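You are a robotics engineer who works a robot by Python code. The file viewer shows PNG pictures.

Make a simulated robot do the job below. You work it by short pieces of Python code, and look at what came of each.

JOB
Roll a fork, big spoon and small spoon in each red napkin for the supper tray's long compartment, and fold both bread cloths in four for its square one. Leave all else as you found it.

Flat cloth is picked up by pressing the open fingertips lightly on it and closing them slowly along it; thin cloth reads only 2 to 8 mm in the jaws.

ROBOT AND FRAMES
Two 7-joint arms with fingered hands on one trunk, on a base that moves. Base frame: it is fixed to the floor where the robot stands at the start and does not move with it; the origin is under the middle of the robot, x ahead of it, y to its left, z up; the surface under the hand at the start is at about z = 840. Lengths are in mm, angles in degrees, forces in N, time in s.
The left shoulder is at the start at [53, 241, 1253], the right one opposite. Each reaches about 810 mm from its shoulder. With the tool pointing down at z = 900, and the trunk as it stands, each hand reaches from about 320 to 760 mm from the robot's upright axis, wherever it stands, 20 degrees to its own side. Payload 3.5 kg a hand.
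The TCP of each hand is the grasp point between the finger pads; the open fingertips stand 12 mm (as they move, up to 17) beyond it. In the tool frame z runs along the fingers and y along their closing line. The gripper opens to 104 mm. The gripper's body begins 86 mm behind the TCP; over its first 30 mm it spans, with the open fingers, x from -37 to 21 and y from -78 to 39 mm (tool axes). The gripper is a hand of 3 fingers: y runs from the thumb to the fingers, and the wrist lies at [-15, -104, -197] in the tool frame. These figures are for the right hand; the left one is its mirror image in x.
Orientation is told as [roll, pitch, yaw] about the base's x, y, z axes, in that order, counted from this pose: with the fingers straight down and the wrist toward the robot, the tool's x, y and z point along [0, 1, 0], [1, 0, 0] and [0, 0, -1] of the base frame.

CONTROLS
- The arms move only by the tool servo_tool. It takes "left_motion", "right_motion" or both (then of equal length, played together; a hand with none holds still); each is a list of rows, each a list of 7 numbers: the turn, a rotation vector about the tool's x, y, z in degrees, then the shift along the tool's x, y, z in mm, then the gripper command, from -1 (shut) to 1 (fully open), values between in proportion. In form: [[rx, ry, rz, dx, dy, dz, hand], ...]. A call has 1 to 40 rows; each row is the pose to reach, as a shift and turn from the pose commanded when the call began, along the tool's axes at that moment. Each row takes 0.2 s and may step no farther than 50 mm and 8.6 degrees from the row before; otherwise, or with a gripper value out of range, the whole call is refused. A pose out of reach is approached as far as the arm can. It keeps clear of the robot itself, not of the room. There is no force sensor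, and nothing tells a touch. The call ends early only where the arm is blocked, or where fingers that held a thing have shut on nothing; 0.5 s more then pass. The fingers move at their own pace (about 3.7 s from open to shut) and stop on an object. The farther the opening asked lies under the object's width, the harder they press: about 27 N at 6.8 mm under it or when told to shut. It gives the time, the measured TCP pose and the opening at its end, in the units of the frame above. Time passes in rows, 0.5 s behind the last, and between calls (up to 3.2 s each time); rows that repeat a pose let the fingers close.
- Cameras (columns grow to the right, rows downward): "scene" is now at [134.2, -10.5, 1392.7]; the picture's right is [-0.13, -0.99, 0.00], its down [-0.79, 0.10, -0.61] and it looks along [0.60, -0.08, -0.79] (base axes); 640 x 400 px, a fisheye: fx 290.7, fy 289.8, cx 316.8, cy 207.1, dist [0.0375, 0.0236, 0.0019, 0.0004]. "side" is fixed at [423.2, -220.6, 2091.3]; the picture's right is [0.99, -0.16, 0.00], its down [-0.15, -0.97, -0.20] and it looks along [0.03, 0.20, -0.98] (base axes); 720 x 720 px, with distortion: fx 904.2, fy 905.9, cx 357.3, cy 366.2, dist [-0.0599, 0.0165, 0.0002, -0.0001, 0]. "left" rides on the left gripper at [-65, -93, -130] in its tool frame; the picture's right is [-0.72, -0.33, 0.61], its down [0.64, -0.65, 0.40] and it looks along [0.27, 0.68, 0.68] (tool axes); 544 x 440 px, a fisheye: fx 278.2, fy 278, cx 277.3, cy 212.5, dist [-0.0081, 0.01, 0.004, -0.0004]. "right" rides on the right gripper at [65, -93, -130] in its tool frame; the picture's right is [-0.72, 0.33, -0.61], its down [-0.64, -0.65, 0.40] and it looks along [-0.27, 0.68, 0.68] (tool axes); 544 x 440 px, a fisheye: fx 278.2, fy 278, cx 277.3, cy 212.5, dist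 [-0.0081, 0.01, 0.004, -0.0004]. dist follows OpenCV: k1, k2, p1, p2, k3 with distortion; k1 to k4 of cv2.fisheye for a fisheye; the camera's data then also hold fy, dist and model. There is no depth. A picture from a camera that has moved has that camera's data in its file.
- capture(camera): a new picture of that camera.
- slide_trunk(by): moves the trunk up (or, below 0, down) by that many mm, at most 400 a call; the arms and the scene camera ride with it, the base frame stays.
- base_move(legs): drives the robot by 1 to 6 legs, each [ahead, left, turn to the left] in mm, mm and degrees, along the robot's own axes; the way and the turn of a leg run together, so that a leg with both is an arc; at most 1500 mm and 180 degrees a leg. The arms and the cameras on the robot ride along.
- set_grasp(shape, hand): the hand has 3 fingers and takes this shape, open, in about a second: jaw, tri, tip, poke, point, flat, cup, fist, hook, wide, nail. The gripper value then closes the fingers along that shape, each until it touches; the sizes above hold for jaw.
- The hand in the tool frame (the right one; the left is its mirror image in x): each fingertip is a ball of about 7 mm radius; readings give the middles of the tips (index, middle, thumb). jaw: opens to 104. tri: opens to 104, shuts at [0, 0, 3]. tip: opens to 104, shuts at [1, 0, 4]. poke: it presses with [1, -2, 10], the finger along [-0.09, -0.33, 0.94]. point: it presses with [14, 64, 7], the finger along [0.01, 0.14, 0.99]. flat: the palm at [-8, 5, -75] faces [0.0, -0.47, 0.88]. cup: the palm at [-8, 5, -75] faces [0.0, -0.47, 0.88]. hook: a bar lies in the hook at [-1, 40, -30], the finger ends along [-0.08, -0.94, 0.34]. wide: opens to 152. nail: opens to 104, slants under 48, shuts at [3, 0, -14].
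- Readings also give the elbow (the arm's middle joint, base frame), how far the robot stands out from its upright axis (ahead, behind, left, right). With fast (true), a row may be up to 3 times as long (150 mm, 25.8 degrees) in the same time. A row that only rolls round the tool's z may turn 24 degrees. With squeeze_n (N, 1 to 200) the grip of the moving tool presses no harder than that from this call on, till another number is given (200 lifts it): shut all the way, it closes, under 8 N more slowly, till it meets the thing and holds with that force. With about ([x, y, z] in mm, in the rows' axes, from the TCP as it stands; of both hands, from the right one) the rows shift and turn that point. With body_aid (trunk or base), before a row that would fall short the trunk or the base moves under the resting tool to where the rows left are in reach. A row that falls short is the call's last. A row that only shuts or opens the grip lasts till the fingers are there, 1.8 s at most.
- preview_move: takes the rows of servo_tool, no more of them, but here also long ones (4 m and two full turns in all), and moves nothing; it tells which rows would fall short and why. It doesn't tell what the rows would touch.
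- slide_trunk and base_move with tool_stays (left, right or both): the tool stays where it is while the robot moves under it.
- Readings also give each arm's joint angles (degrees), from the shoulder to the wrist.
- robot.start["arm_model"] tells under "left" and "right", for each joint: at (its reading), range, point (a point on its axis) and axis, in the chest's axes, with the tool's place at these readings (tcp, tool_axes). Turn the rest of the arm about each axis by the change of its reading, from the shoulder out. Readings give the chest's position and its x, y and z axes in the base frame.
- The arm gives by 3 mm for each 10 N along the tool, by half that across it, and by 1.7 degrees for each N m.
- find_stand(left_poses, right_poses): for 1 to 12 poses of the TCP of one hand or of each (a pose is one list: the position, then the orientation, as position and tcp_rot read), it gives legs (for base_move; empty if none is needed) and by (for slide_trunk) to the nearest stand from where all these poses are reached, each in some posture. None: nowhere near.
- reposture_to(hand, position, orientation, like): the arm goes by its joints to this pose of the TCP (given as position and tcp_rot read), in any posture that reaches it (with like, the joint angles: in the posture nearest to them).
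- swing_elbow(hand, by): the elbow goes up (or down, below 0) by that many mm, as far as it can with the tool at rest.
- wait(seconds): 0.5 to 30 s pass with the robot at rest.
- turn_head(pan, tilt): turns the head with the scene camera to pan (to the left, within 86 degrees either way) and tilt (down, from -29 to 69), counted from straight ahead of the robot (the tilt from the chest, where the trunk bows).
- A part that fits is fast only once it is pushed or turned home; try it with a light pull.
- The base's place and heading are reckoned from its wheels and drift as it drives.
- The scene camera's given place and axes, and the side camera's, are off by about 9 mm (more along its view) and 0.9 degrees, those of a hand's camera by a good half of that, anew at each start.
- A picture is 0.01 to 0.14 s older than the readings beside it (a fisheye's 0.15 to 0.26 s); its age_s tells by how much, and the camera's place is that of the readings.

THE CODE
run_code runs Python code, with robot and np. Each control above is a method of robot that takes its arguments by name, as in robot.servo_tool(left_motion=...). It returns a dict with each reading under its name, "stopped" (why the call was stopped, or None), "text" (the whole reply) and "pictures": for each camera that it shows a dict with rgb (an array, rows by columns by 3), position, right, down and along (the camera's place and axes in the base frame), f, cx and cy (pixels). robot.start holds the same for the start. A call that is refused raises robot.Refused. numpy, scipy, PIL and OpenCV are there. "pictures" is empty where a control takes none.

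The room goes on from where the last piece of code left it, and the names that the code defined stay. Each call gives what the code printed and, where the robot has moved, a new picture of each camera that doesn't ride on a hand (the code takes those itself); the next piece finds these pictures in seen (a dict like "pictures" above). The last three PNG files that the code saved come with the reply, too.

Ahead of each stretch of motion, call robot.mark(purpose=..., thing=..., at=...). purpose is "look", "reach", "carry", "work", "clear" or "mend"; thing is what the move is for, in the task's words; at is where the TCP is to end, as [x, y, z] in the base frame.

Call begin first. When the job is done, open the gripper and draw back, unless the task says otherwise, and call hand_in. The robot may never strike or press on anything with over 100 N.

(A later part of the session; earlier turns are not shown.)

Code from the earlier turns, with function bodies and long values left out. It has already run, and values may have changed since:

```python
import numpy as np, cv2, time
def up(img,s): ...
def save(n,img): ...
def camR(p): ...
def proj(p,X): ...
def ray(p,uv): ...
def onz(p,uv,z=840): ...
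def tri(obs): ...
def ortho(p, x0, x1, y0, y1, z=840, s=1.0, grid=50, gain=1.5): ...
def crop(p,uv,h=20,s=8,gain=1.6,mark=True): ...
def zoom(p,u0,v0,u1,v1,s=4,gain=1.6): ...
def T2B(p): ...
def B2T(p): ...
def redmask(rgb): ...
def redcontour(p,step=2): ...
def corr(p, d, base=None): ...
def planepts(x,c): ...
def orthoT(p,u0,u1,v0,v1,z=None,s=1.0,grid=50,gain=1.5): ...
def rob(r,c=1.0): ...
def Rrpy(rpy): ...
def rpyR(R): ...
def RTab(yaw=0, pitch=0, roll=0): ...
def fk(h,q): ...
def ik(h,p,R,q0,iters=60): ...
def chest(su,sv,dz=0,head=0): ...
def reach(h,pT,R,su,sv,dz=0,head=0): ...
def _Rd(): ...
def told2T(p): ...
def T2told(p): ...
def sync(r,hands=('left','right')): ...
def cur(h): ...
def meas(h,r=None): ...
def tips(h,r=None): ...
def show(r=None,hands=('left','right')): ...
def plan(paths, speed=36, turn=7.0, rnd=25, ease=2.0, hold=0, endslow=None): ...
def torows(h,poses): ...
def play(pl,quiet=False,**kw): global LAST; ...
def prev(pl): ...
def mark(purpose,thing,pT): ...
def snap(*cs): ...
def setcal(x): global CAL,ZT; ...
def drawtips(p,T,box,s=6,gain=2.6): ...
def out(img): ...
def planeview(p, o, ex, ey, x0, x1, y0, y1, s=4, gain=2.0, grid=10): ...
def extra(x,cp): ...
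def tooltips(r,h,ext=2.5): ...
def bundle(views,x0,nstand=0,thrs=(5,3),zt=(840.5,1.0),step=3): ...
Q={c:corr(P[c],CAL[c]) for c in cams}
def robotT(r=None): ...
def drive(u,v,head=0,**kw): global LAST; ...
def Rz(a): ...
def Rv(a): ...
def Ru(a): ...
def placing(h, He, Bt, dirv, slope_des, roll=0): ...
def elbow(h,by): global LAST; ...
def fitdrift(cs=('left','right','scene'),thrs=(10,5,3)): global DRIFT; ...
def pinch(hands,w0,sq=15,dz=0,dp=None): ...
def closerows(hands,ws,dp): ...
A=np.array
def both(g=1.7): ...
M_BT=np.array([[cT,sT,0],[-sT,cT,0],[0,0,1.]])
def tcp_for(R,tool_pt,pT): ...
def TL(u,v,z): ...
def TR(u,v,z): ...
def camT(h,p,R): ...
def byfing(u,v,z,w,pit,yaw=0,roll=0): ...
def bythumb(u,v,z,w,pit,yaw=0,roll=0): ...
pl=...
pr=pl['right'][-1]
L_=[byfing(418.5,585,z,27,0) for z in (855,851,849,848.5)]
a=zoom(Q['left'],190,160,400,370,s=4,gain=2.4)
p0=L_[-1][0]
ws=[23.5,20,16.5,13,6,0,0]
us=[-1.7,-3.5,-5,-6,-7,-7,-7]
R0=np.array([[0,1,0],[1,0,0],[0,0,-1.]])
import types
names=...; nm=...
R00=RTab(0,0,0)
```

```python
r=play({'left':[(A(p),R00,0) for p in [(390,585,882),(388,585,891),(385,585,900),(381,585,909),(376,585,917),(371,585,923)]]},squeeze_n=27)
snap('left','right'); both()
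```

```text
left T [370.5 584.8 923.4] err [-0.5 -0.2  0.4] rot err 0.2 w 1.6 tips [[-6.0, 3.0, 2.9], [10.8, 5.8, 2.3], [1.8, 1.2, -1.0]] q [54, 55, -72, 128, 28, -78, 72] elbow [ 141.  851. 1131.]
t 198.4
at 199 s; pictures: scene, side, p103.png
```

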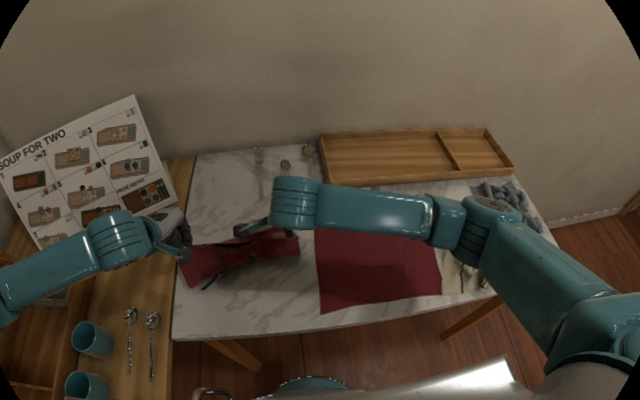

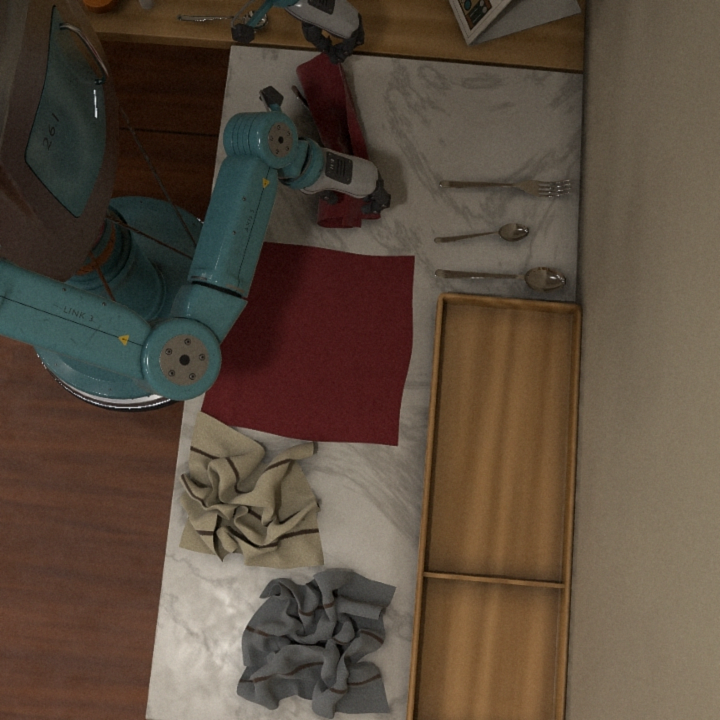

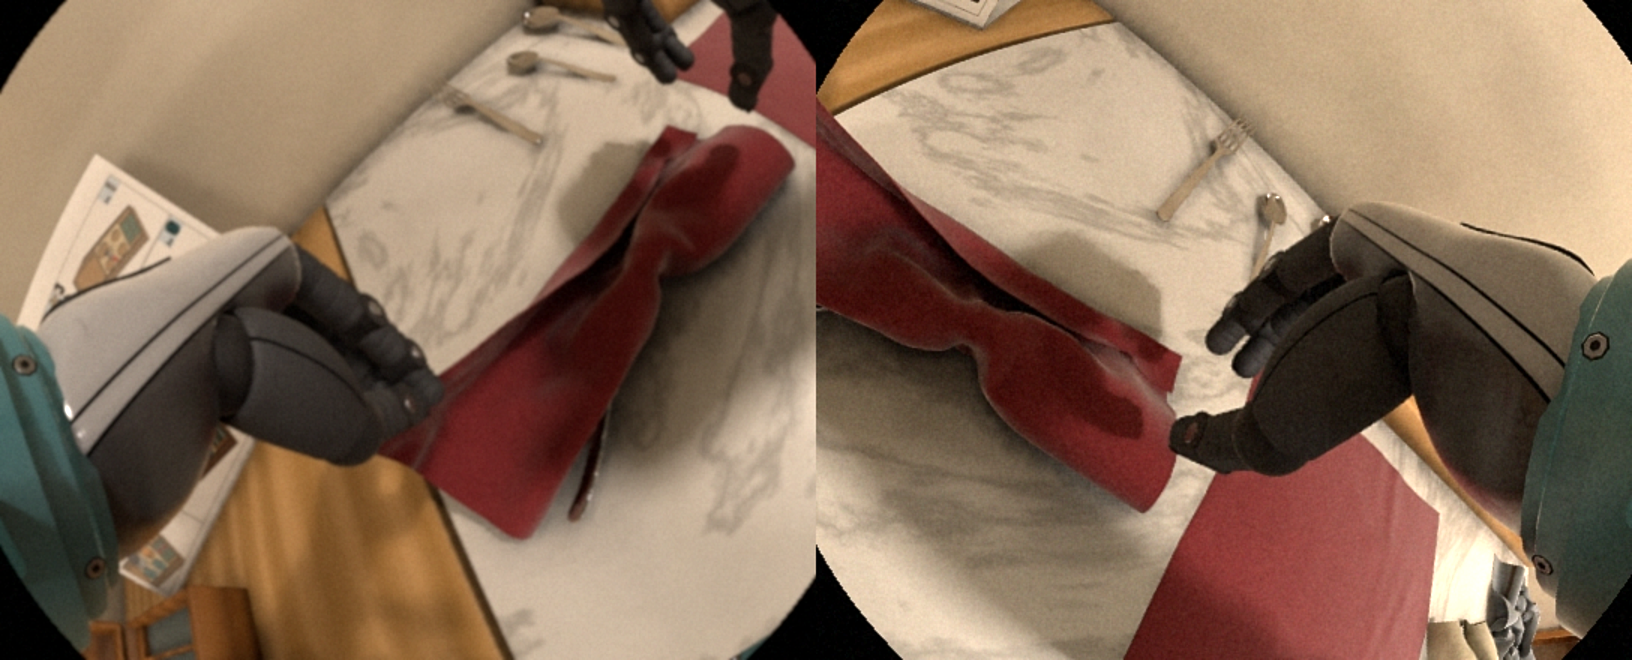

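```python
snap('left','right','side','scene')
out(np.concatenate([zoom(Q['left'],370,60,540,230,s=5.5,gain=2.6),zoom(Q['right'],90,170,260,340,s=5.5,gain=2.4)],1))
out(np.concatenate([orthoT(Q['left'],340,480,320,560,z=846,s=4,grid=20,gain=2.4),orthoT(Q['right'],340,480,320,560,z=846,s=4,grid=20,gain=2.2)],1))
out(np.concatenate([orthoT(Q['side'],300,480,320,640,z=846,s=3,grid=20,gain=2.),orthoT(Q['scene'],300,480,320,640,z=846,s=3,grid=20,gain=2.2)],1))
```

```text
at 199 s; pictures: p104.png, p105.png, p106.png
```

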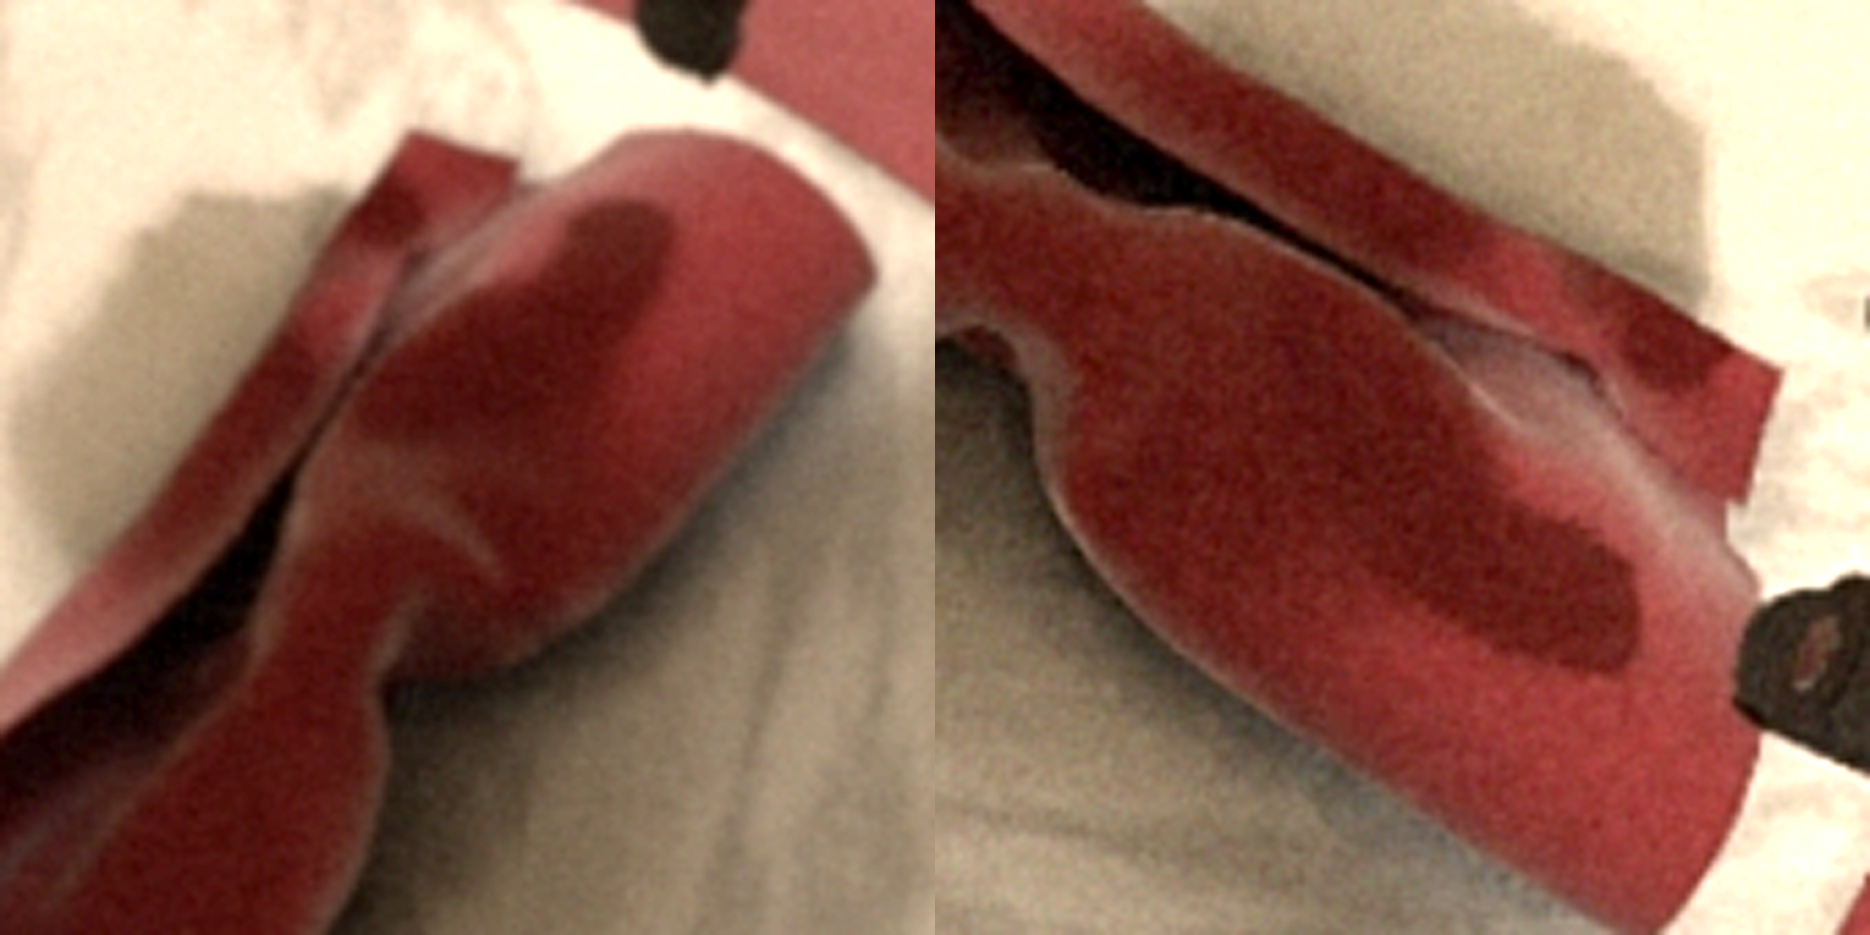

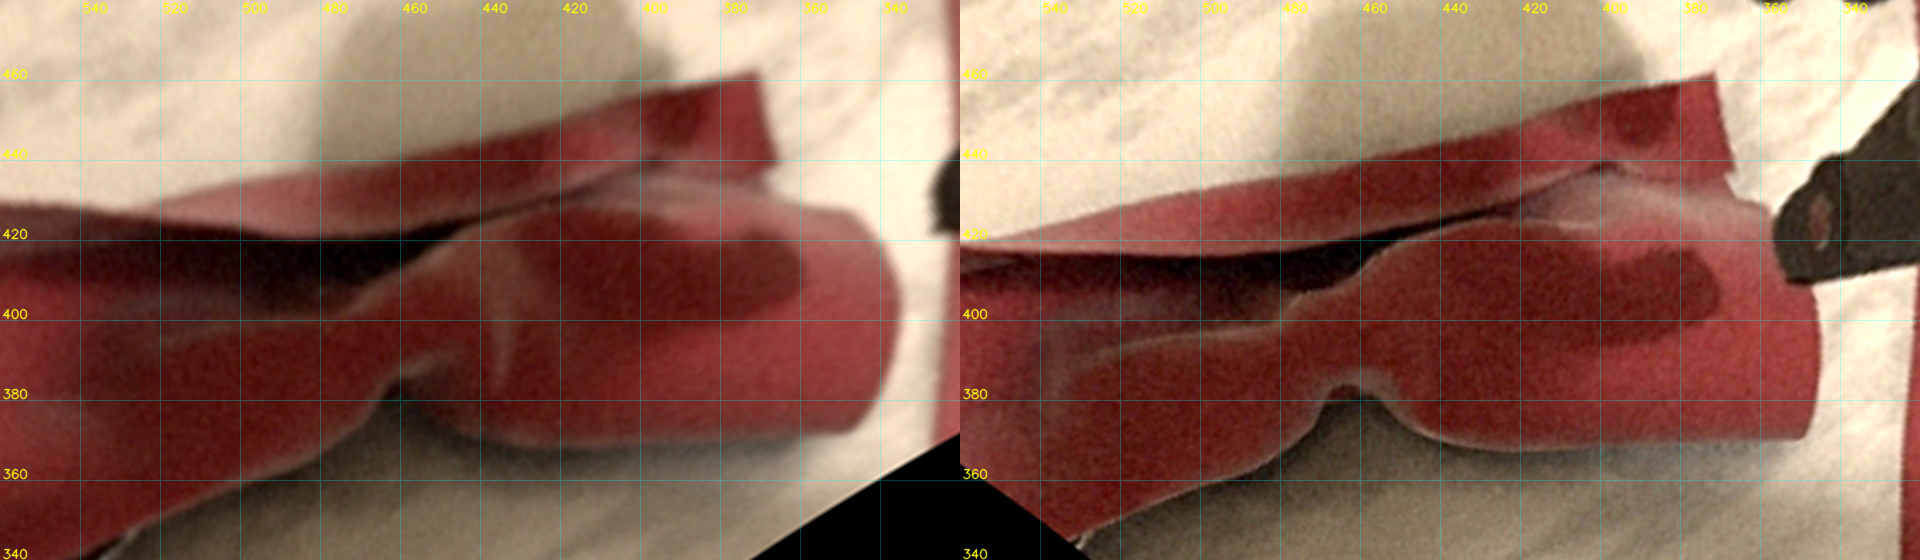

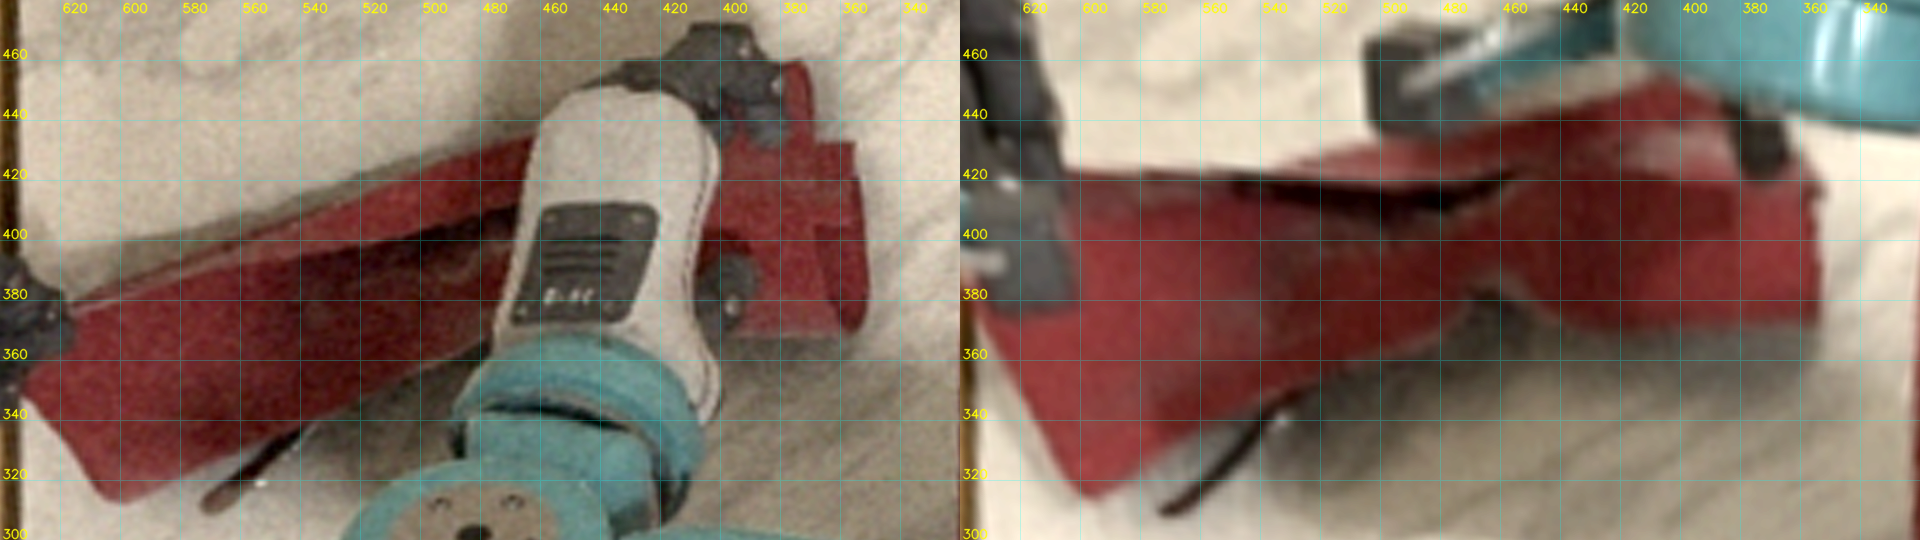

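```python
r=play({'left':[(A(p),R00,0) for p in [(366,581,928),(360,575,933),(353,569,937),(345,563,939),(336,558,939),(327,554,937),(318,551,933)]]},squeeze_n=27)
snap('left','right'); both()
```

```text
left T [317.7 550.7 933.2] err [-0.3 -0.3  0.2] rot err 0.4 w 1.6 tips [[-6.0, 3.0, 2.9], [10.8, 5.8, 2.3], [1.8, 1.2, -1.0]] q [53, 52, -75, 138, 23, -89, 80] elbow [ 148.  839. 1117.]
t 200.5
at 200 s; pictures: scene, side, p107.png
```

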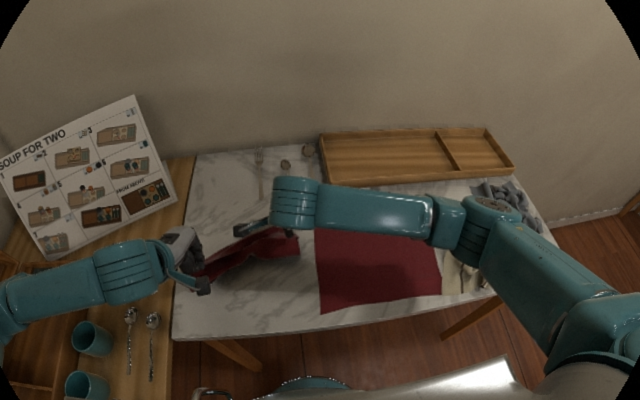

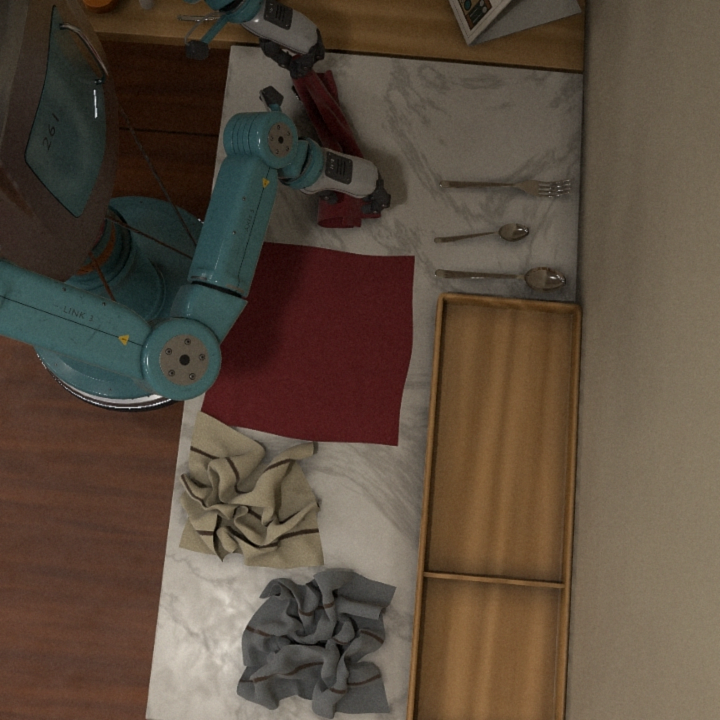

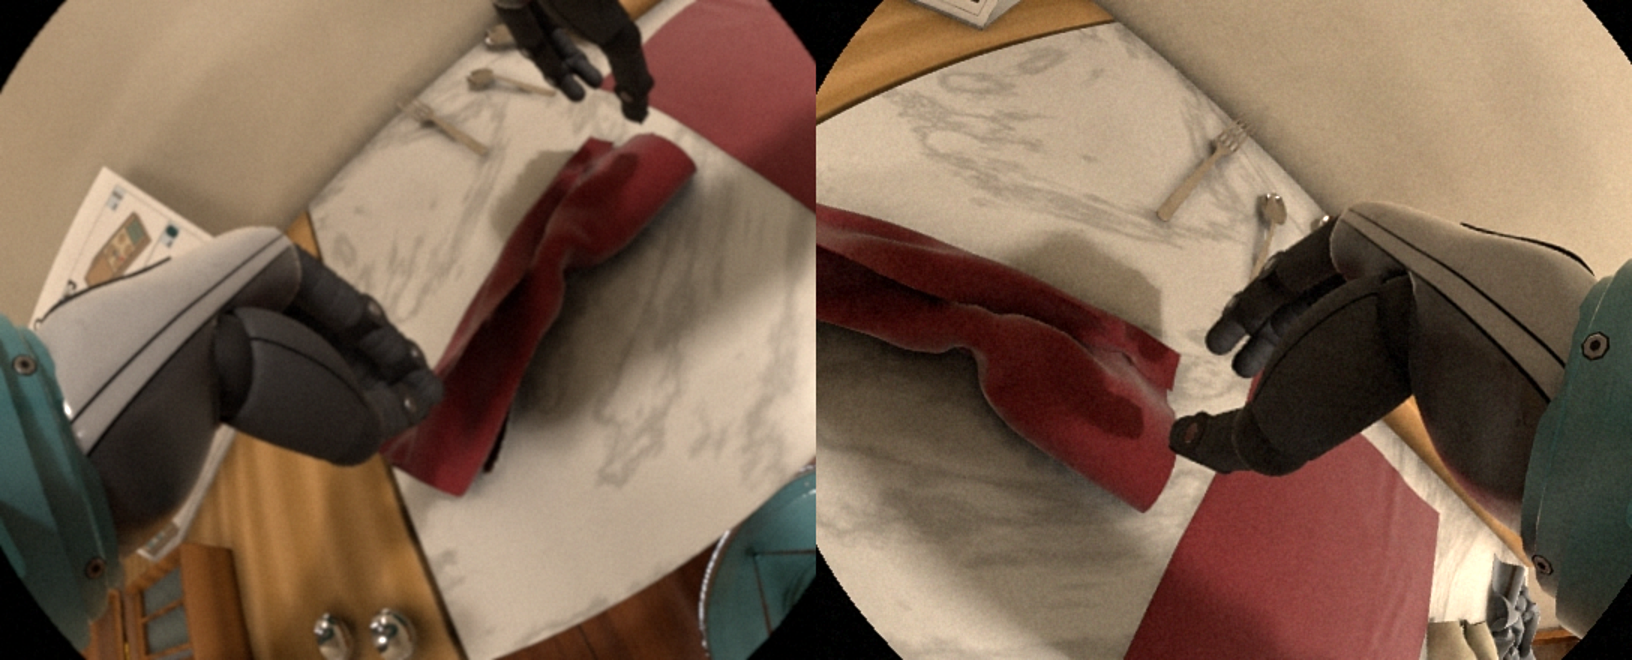

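```python
pl=plan({'left':[(A([350,565,938.]),R00,0),(A([400,580,932.]),R00,0),(A([452,588,908.]),R00,0)]},speed=16)
r=play(pl,squeeze_n=27)
snap('left','right','side','scene'); both()
out(np.concatenate([orthoT(Q['left'],340,520,320,600,z=846,s=3.4,grid=20,gain=2.4),orthoT(Q['right'],340,520,320,600,z=846,s=3.4,grid=20,gain=2.2)],1))
out(np.concatenate([orthoT(Q['side'],300,520,320,640,z=846,s=3,grid=20,gain=2.),orthoT(Q['scene'],300,520,320,640,z=846,s=3,grid=20,gain=2.2)],1))
```

```text
left T [452.  587.8 908.5] err [-0.  -0.2  0.5] rot err 0.3 w 1.6 tips [[-6.0, 3.0, 2.9], [10.8, 5.8, 2.3], [1.8, 1.2, -1.0]] q [58, 47, -71, 108, 32, -69, 63] elbow [ 174.  822. 1125.]
t 203.3
at 203 s; pictures: scene, side, p108.png, p109.png, p110.png
```

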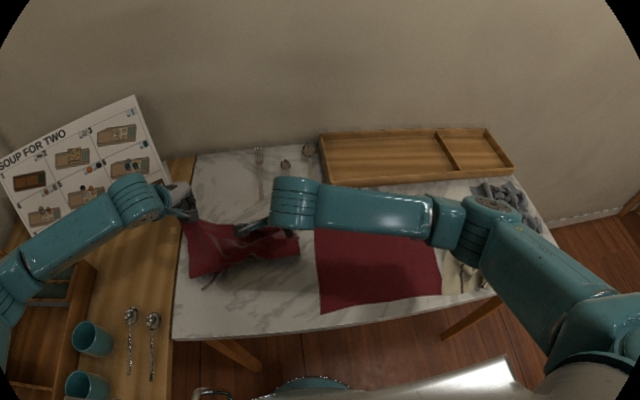

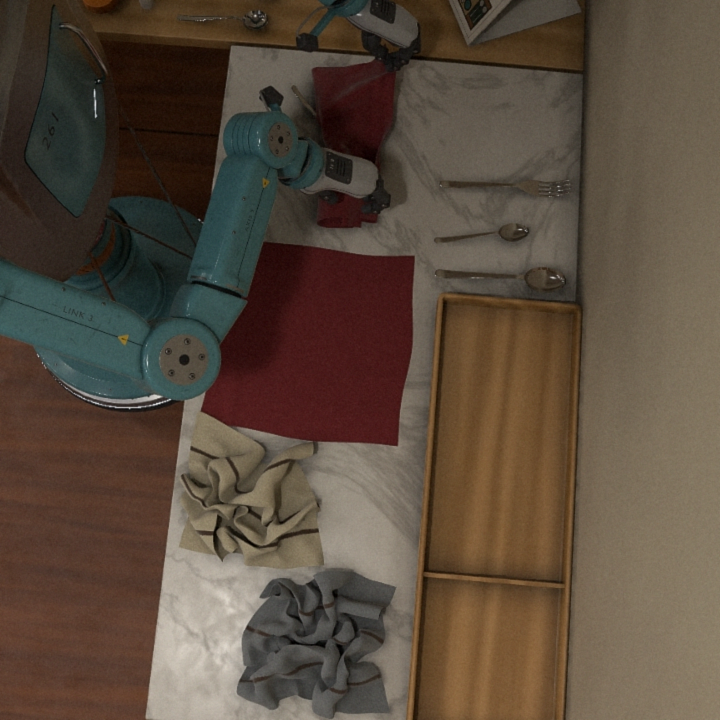

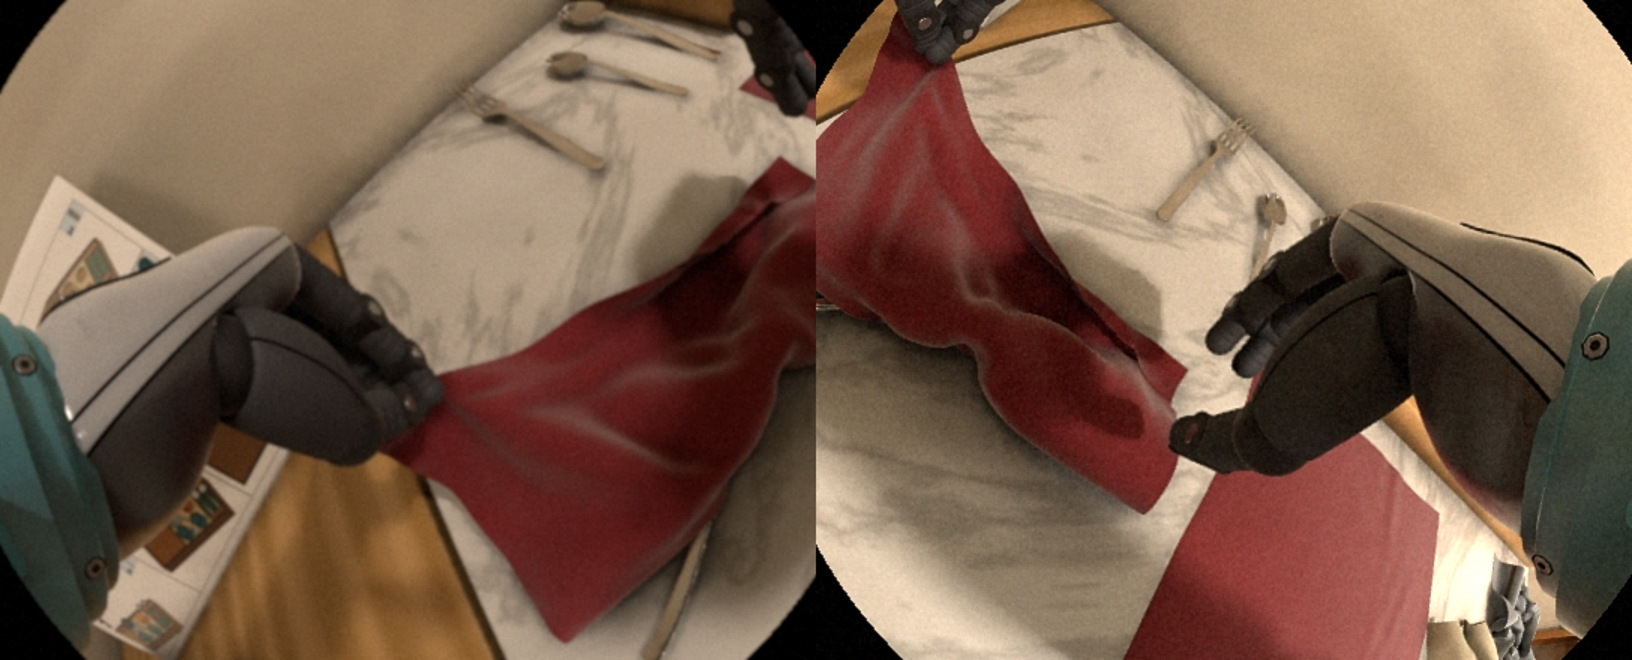

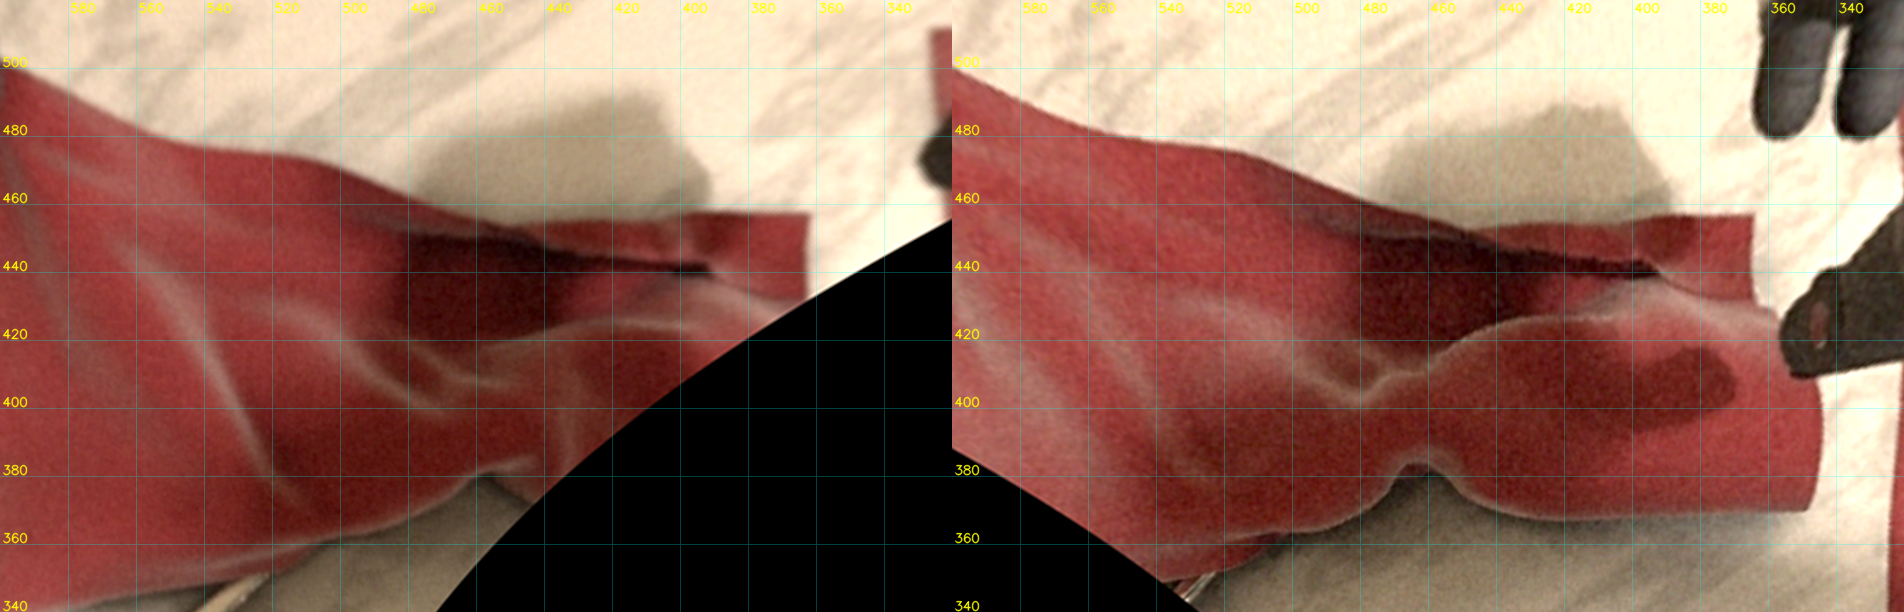

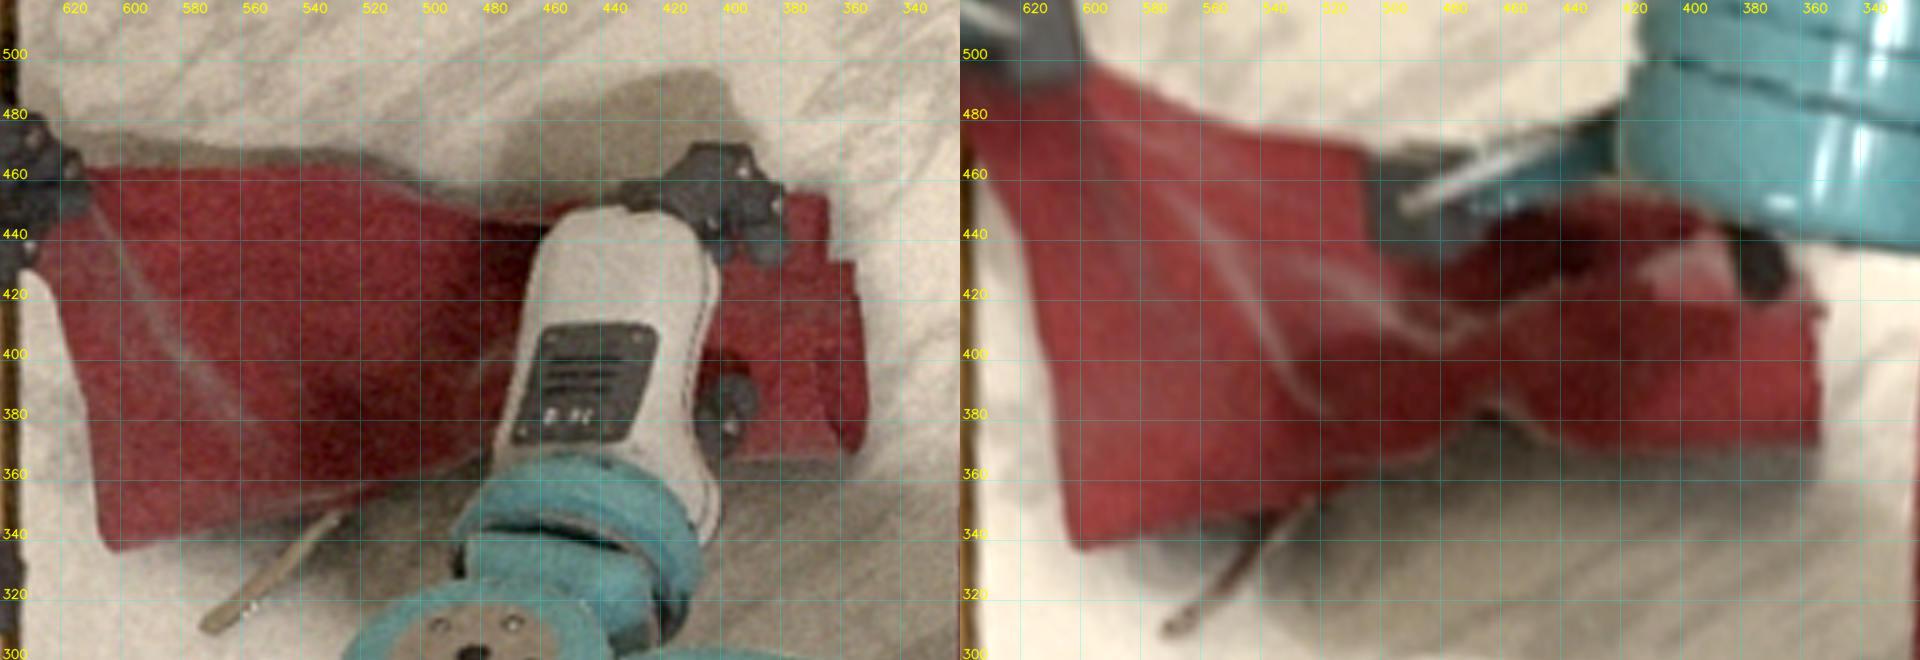

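```python
GR2=RTab(12,0,6); GL2=RTab(-10,0,-4)
mark('mend','red napkin',(446,450,854))
pl=plan({'left':[(A([452,588,908.]),RTab(-6,0,-2),0),(A([452,588,908.]),GL2,0),(A([452,588,908.]),GL2,0)],'right':[(A([436,415,900.]),RTab(7,0,3),28),(A([446,447,884.]),GR2,24),(A([446,450,868.]),GR2,24)]},speed=18)
pl['right']+=[(A([446,450,z]),GR2,24) for z in (862,857,854.5)]; pl['left']+=[pl['left'][-1]]*3
prev(pl); r=play(pl,squeeze_n=27)
snap('left','right'); a=np.concatenate([zoom(Q['left'],340,40,540,240,s=4.5,gain=2.6),zoom(Q['right'],150,170,350,370,s=4.5,gain=2.4)],1); out(a)
```

```text
11 rows: every row is in reach
left fingertips at the last pose, as now bent (base frame): [[588.0, 452.0, 906.0], [597.0, 466.0, 905.0], [589.0, 461.0, 909.0]]
right fingertips at the last pose, as now bent (base frame): [[571.0, 332.0, 852.0], [570.0, 315.0, 850.0], [523.0, 329.0, 851.0]]
left T [451.8 588.  908.2] err [-0.2 -0.   0.2] rot err 0.2 w 1.6 tips [[-6.0, 3.0, 2.9], [10.8, 5.8, 2.3], [1.8, 1.2, -1.0]] q [59, 51, -72, 106, 40, -57, 53] elbow [ 162.  838. 1136.]
right T [445.1 450.1 854.2] err [-0.9  0.1 -0.3] rot err 0.2 w 23.9 tips [[6.1, 18.9, 4.2], [-11.9, 18.6, 4.4], [-0.3, -20.2, 3.7]] q [59, 5, -81, 78, 21, -65, 70] elbow [ 233.  139. 1077.]
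t 205.9
at 206 s; pictures: scene, side, p111.png
```

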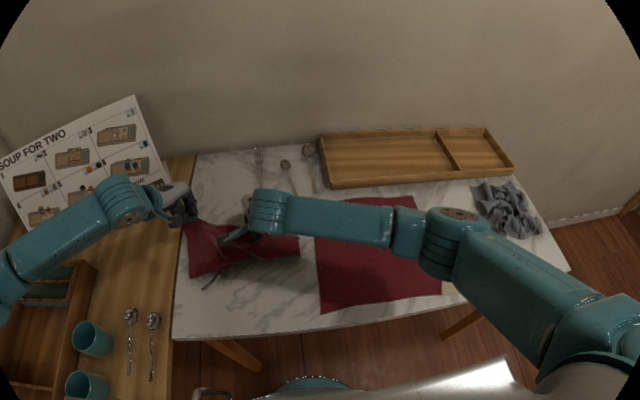

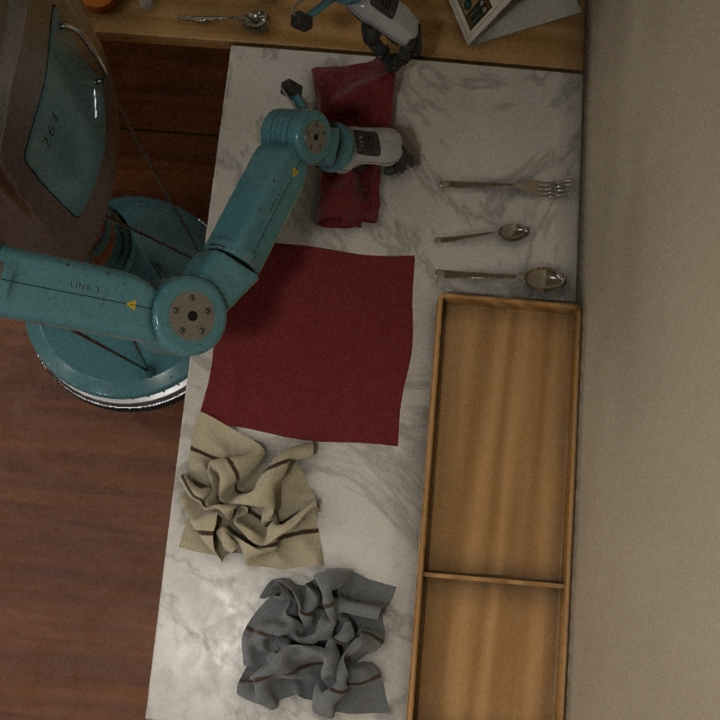

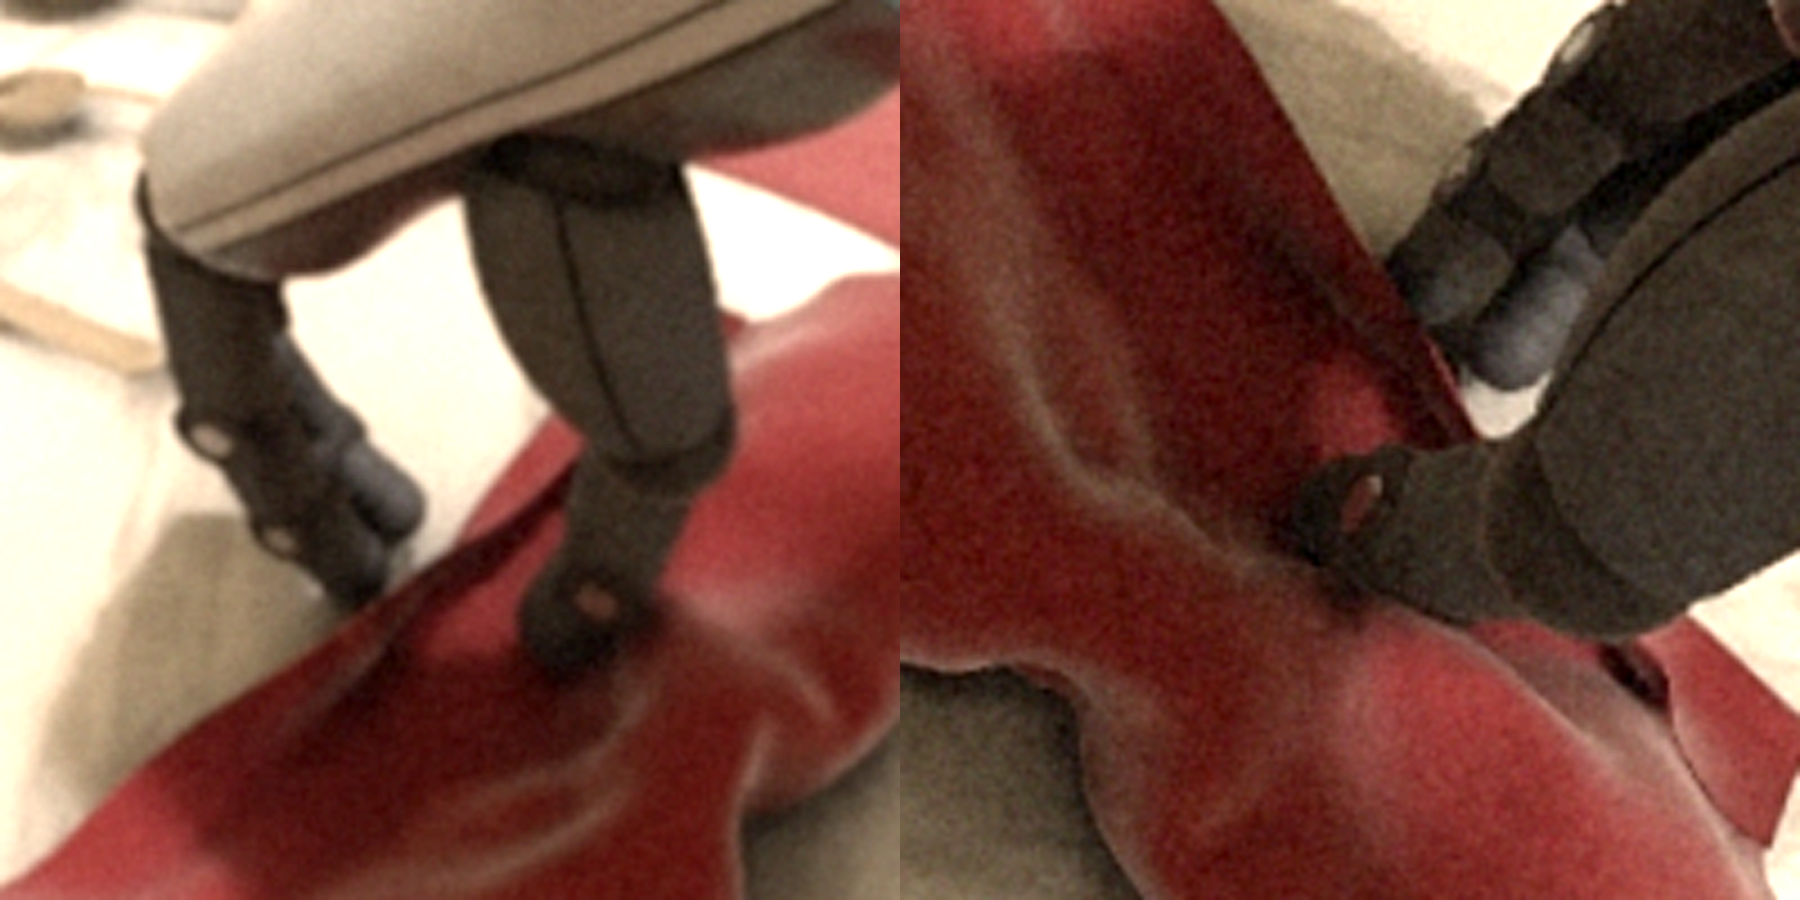

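```python
r=play({'right':[(A([u,450,854]),GR2,w) for u,w in [(445,19),(444,14),(443,8),(443,0),(443,0)]]},squeeze_n=27)
pl=plan({'left':[(A([440,588,915.]),GL2,0),(A([420,588,922.]),GL2,0)],'right':[(A([440,450,875.]),GR2,0),(A([420,450,900.]),GR2,0)]},speed=9)
r=play(pl,squeeze_n=27)
snap('left','right'); both()
```

```text
right T [443.2 450.6 854.5] err [0.2 0.6 0.5] rot err 0.2 w 5.6 tips [[6.9, 7.5, 2.8], [-10.9, 5.1, 0.5], [0.7, -2.3, 0.4]] q [59, 5, -81, 79, 20, -65, 70] elbow [ 234.  138. 1076.]
t 208.2
left T [419.6 588.1 922. ] err [-0.4  0.1  0. ] rot err 0.2 w 1.6 tips [[-6.0, 3.0, 2.9], [10.8, 5.8, 2.3], [1.8, 1.2, -1.0]] q [58, 56, -71, 115, 38, -60, 56] elbow [ 146.  852. 1142.]
right T [419.4 449.8 900.2] err [-0.6 -0.2  0.2] rot err 0.2 w 0.3 tips [[5.0, 6.9, 4.3], [-10.1, 5.4, 4.0], [-1.2, -0.6, 1.0]] q [60, 8, -79, 91, 22, -75, 71] elbow [ 239.  126. 1084.]
t 210.3
at 210 s; pictures: scene, side, p112.png
```

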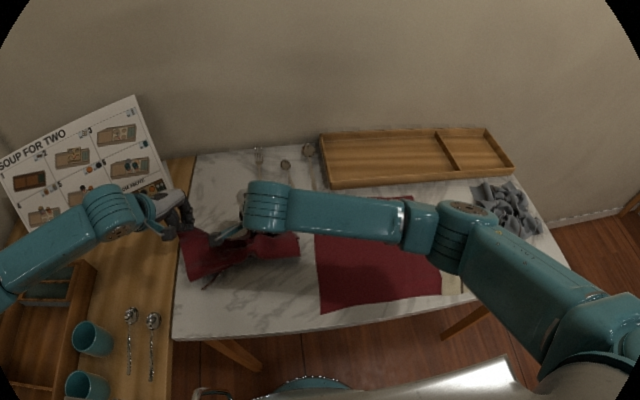

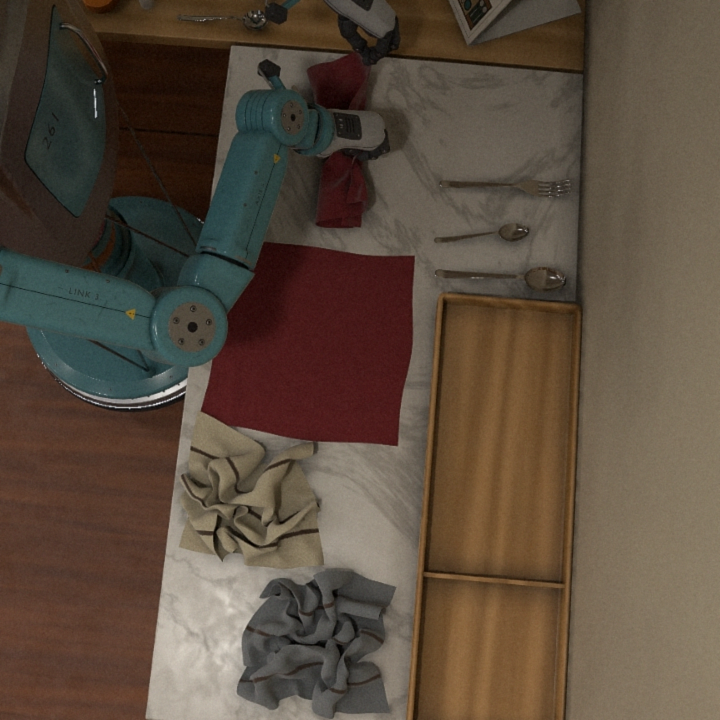

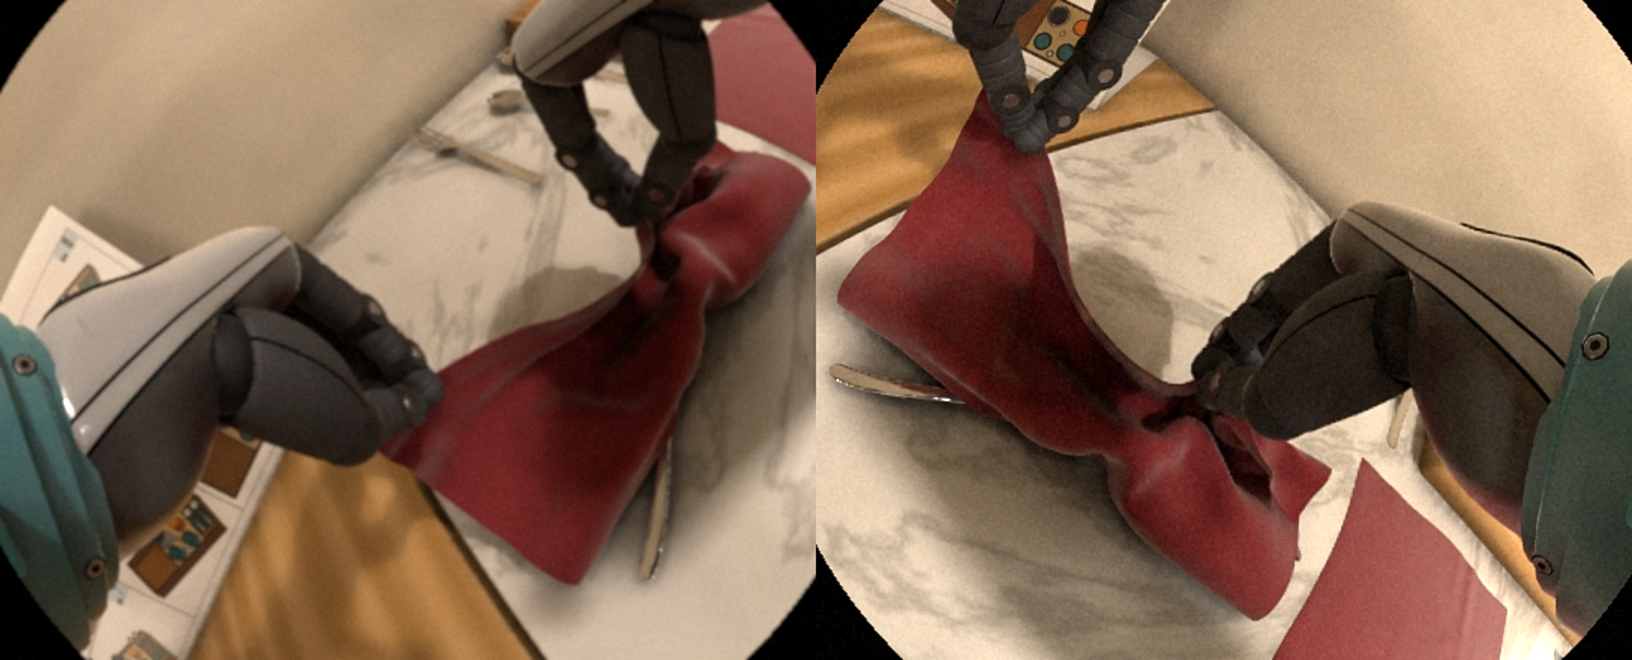

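```python
pl=plan({'left':[(A([405,590,928.]),GL2,0),(A([388,592,934.]),GL2,0)],'right':[(A([407,448,914.]),GR2,0),(A([390,446,928.]),GR2,0)]},speed=8)
r=play(pl,squeeze_n=27)
snap('left','right'); both()
```

```text
left T [388.  591.8 934.4] err [-0.  -0.2  0.4] rot err 0.2 w 1.6 tips [[-6.0, 3.0, 2.9], [10.8, 5.8, 2.3], [1.8, 1.2, -1.0]] q [56, 60, -70, 124, 37, -63, 60] elbow [ 129.  867. 1151.]
right T [389.4 446.1 928.5] err [-0.6  0.1  0.5] rot err 0.3 w 0.3 tips [[5.2, 6.4, 3.8], [-10.1, 5.4, 4.0], [-1.2, -0.6, 1.0]] q [61, 10, -79, 101, 22, -83, 74] elbow [ 240.  116. 1089.]
t 215.6
at 216 s; pictures: scene, side, p113.png
```

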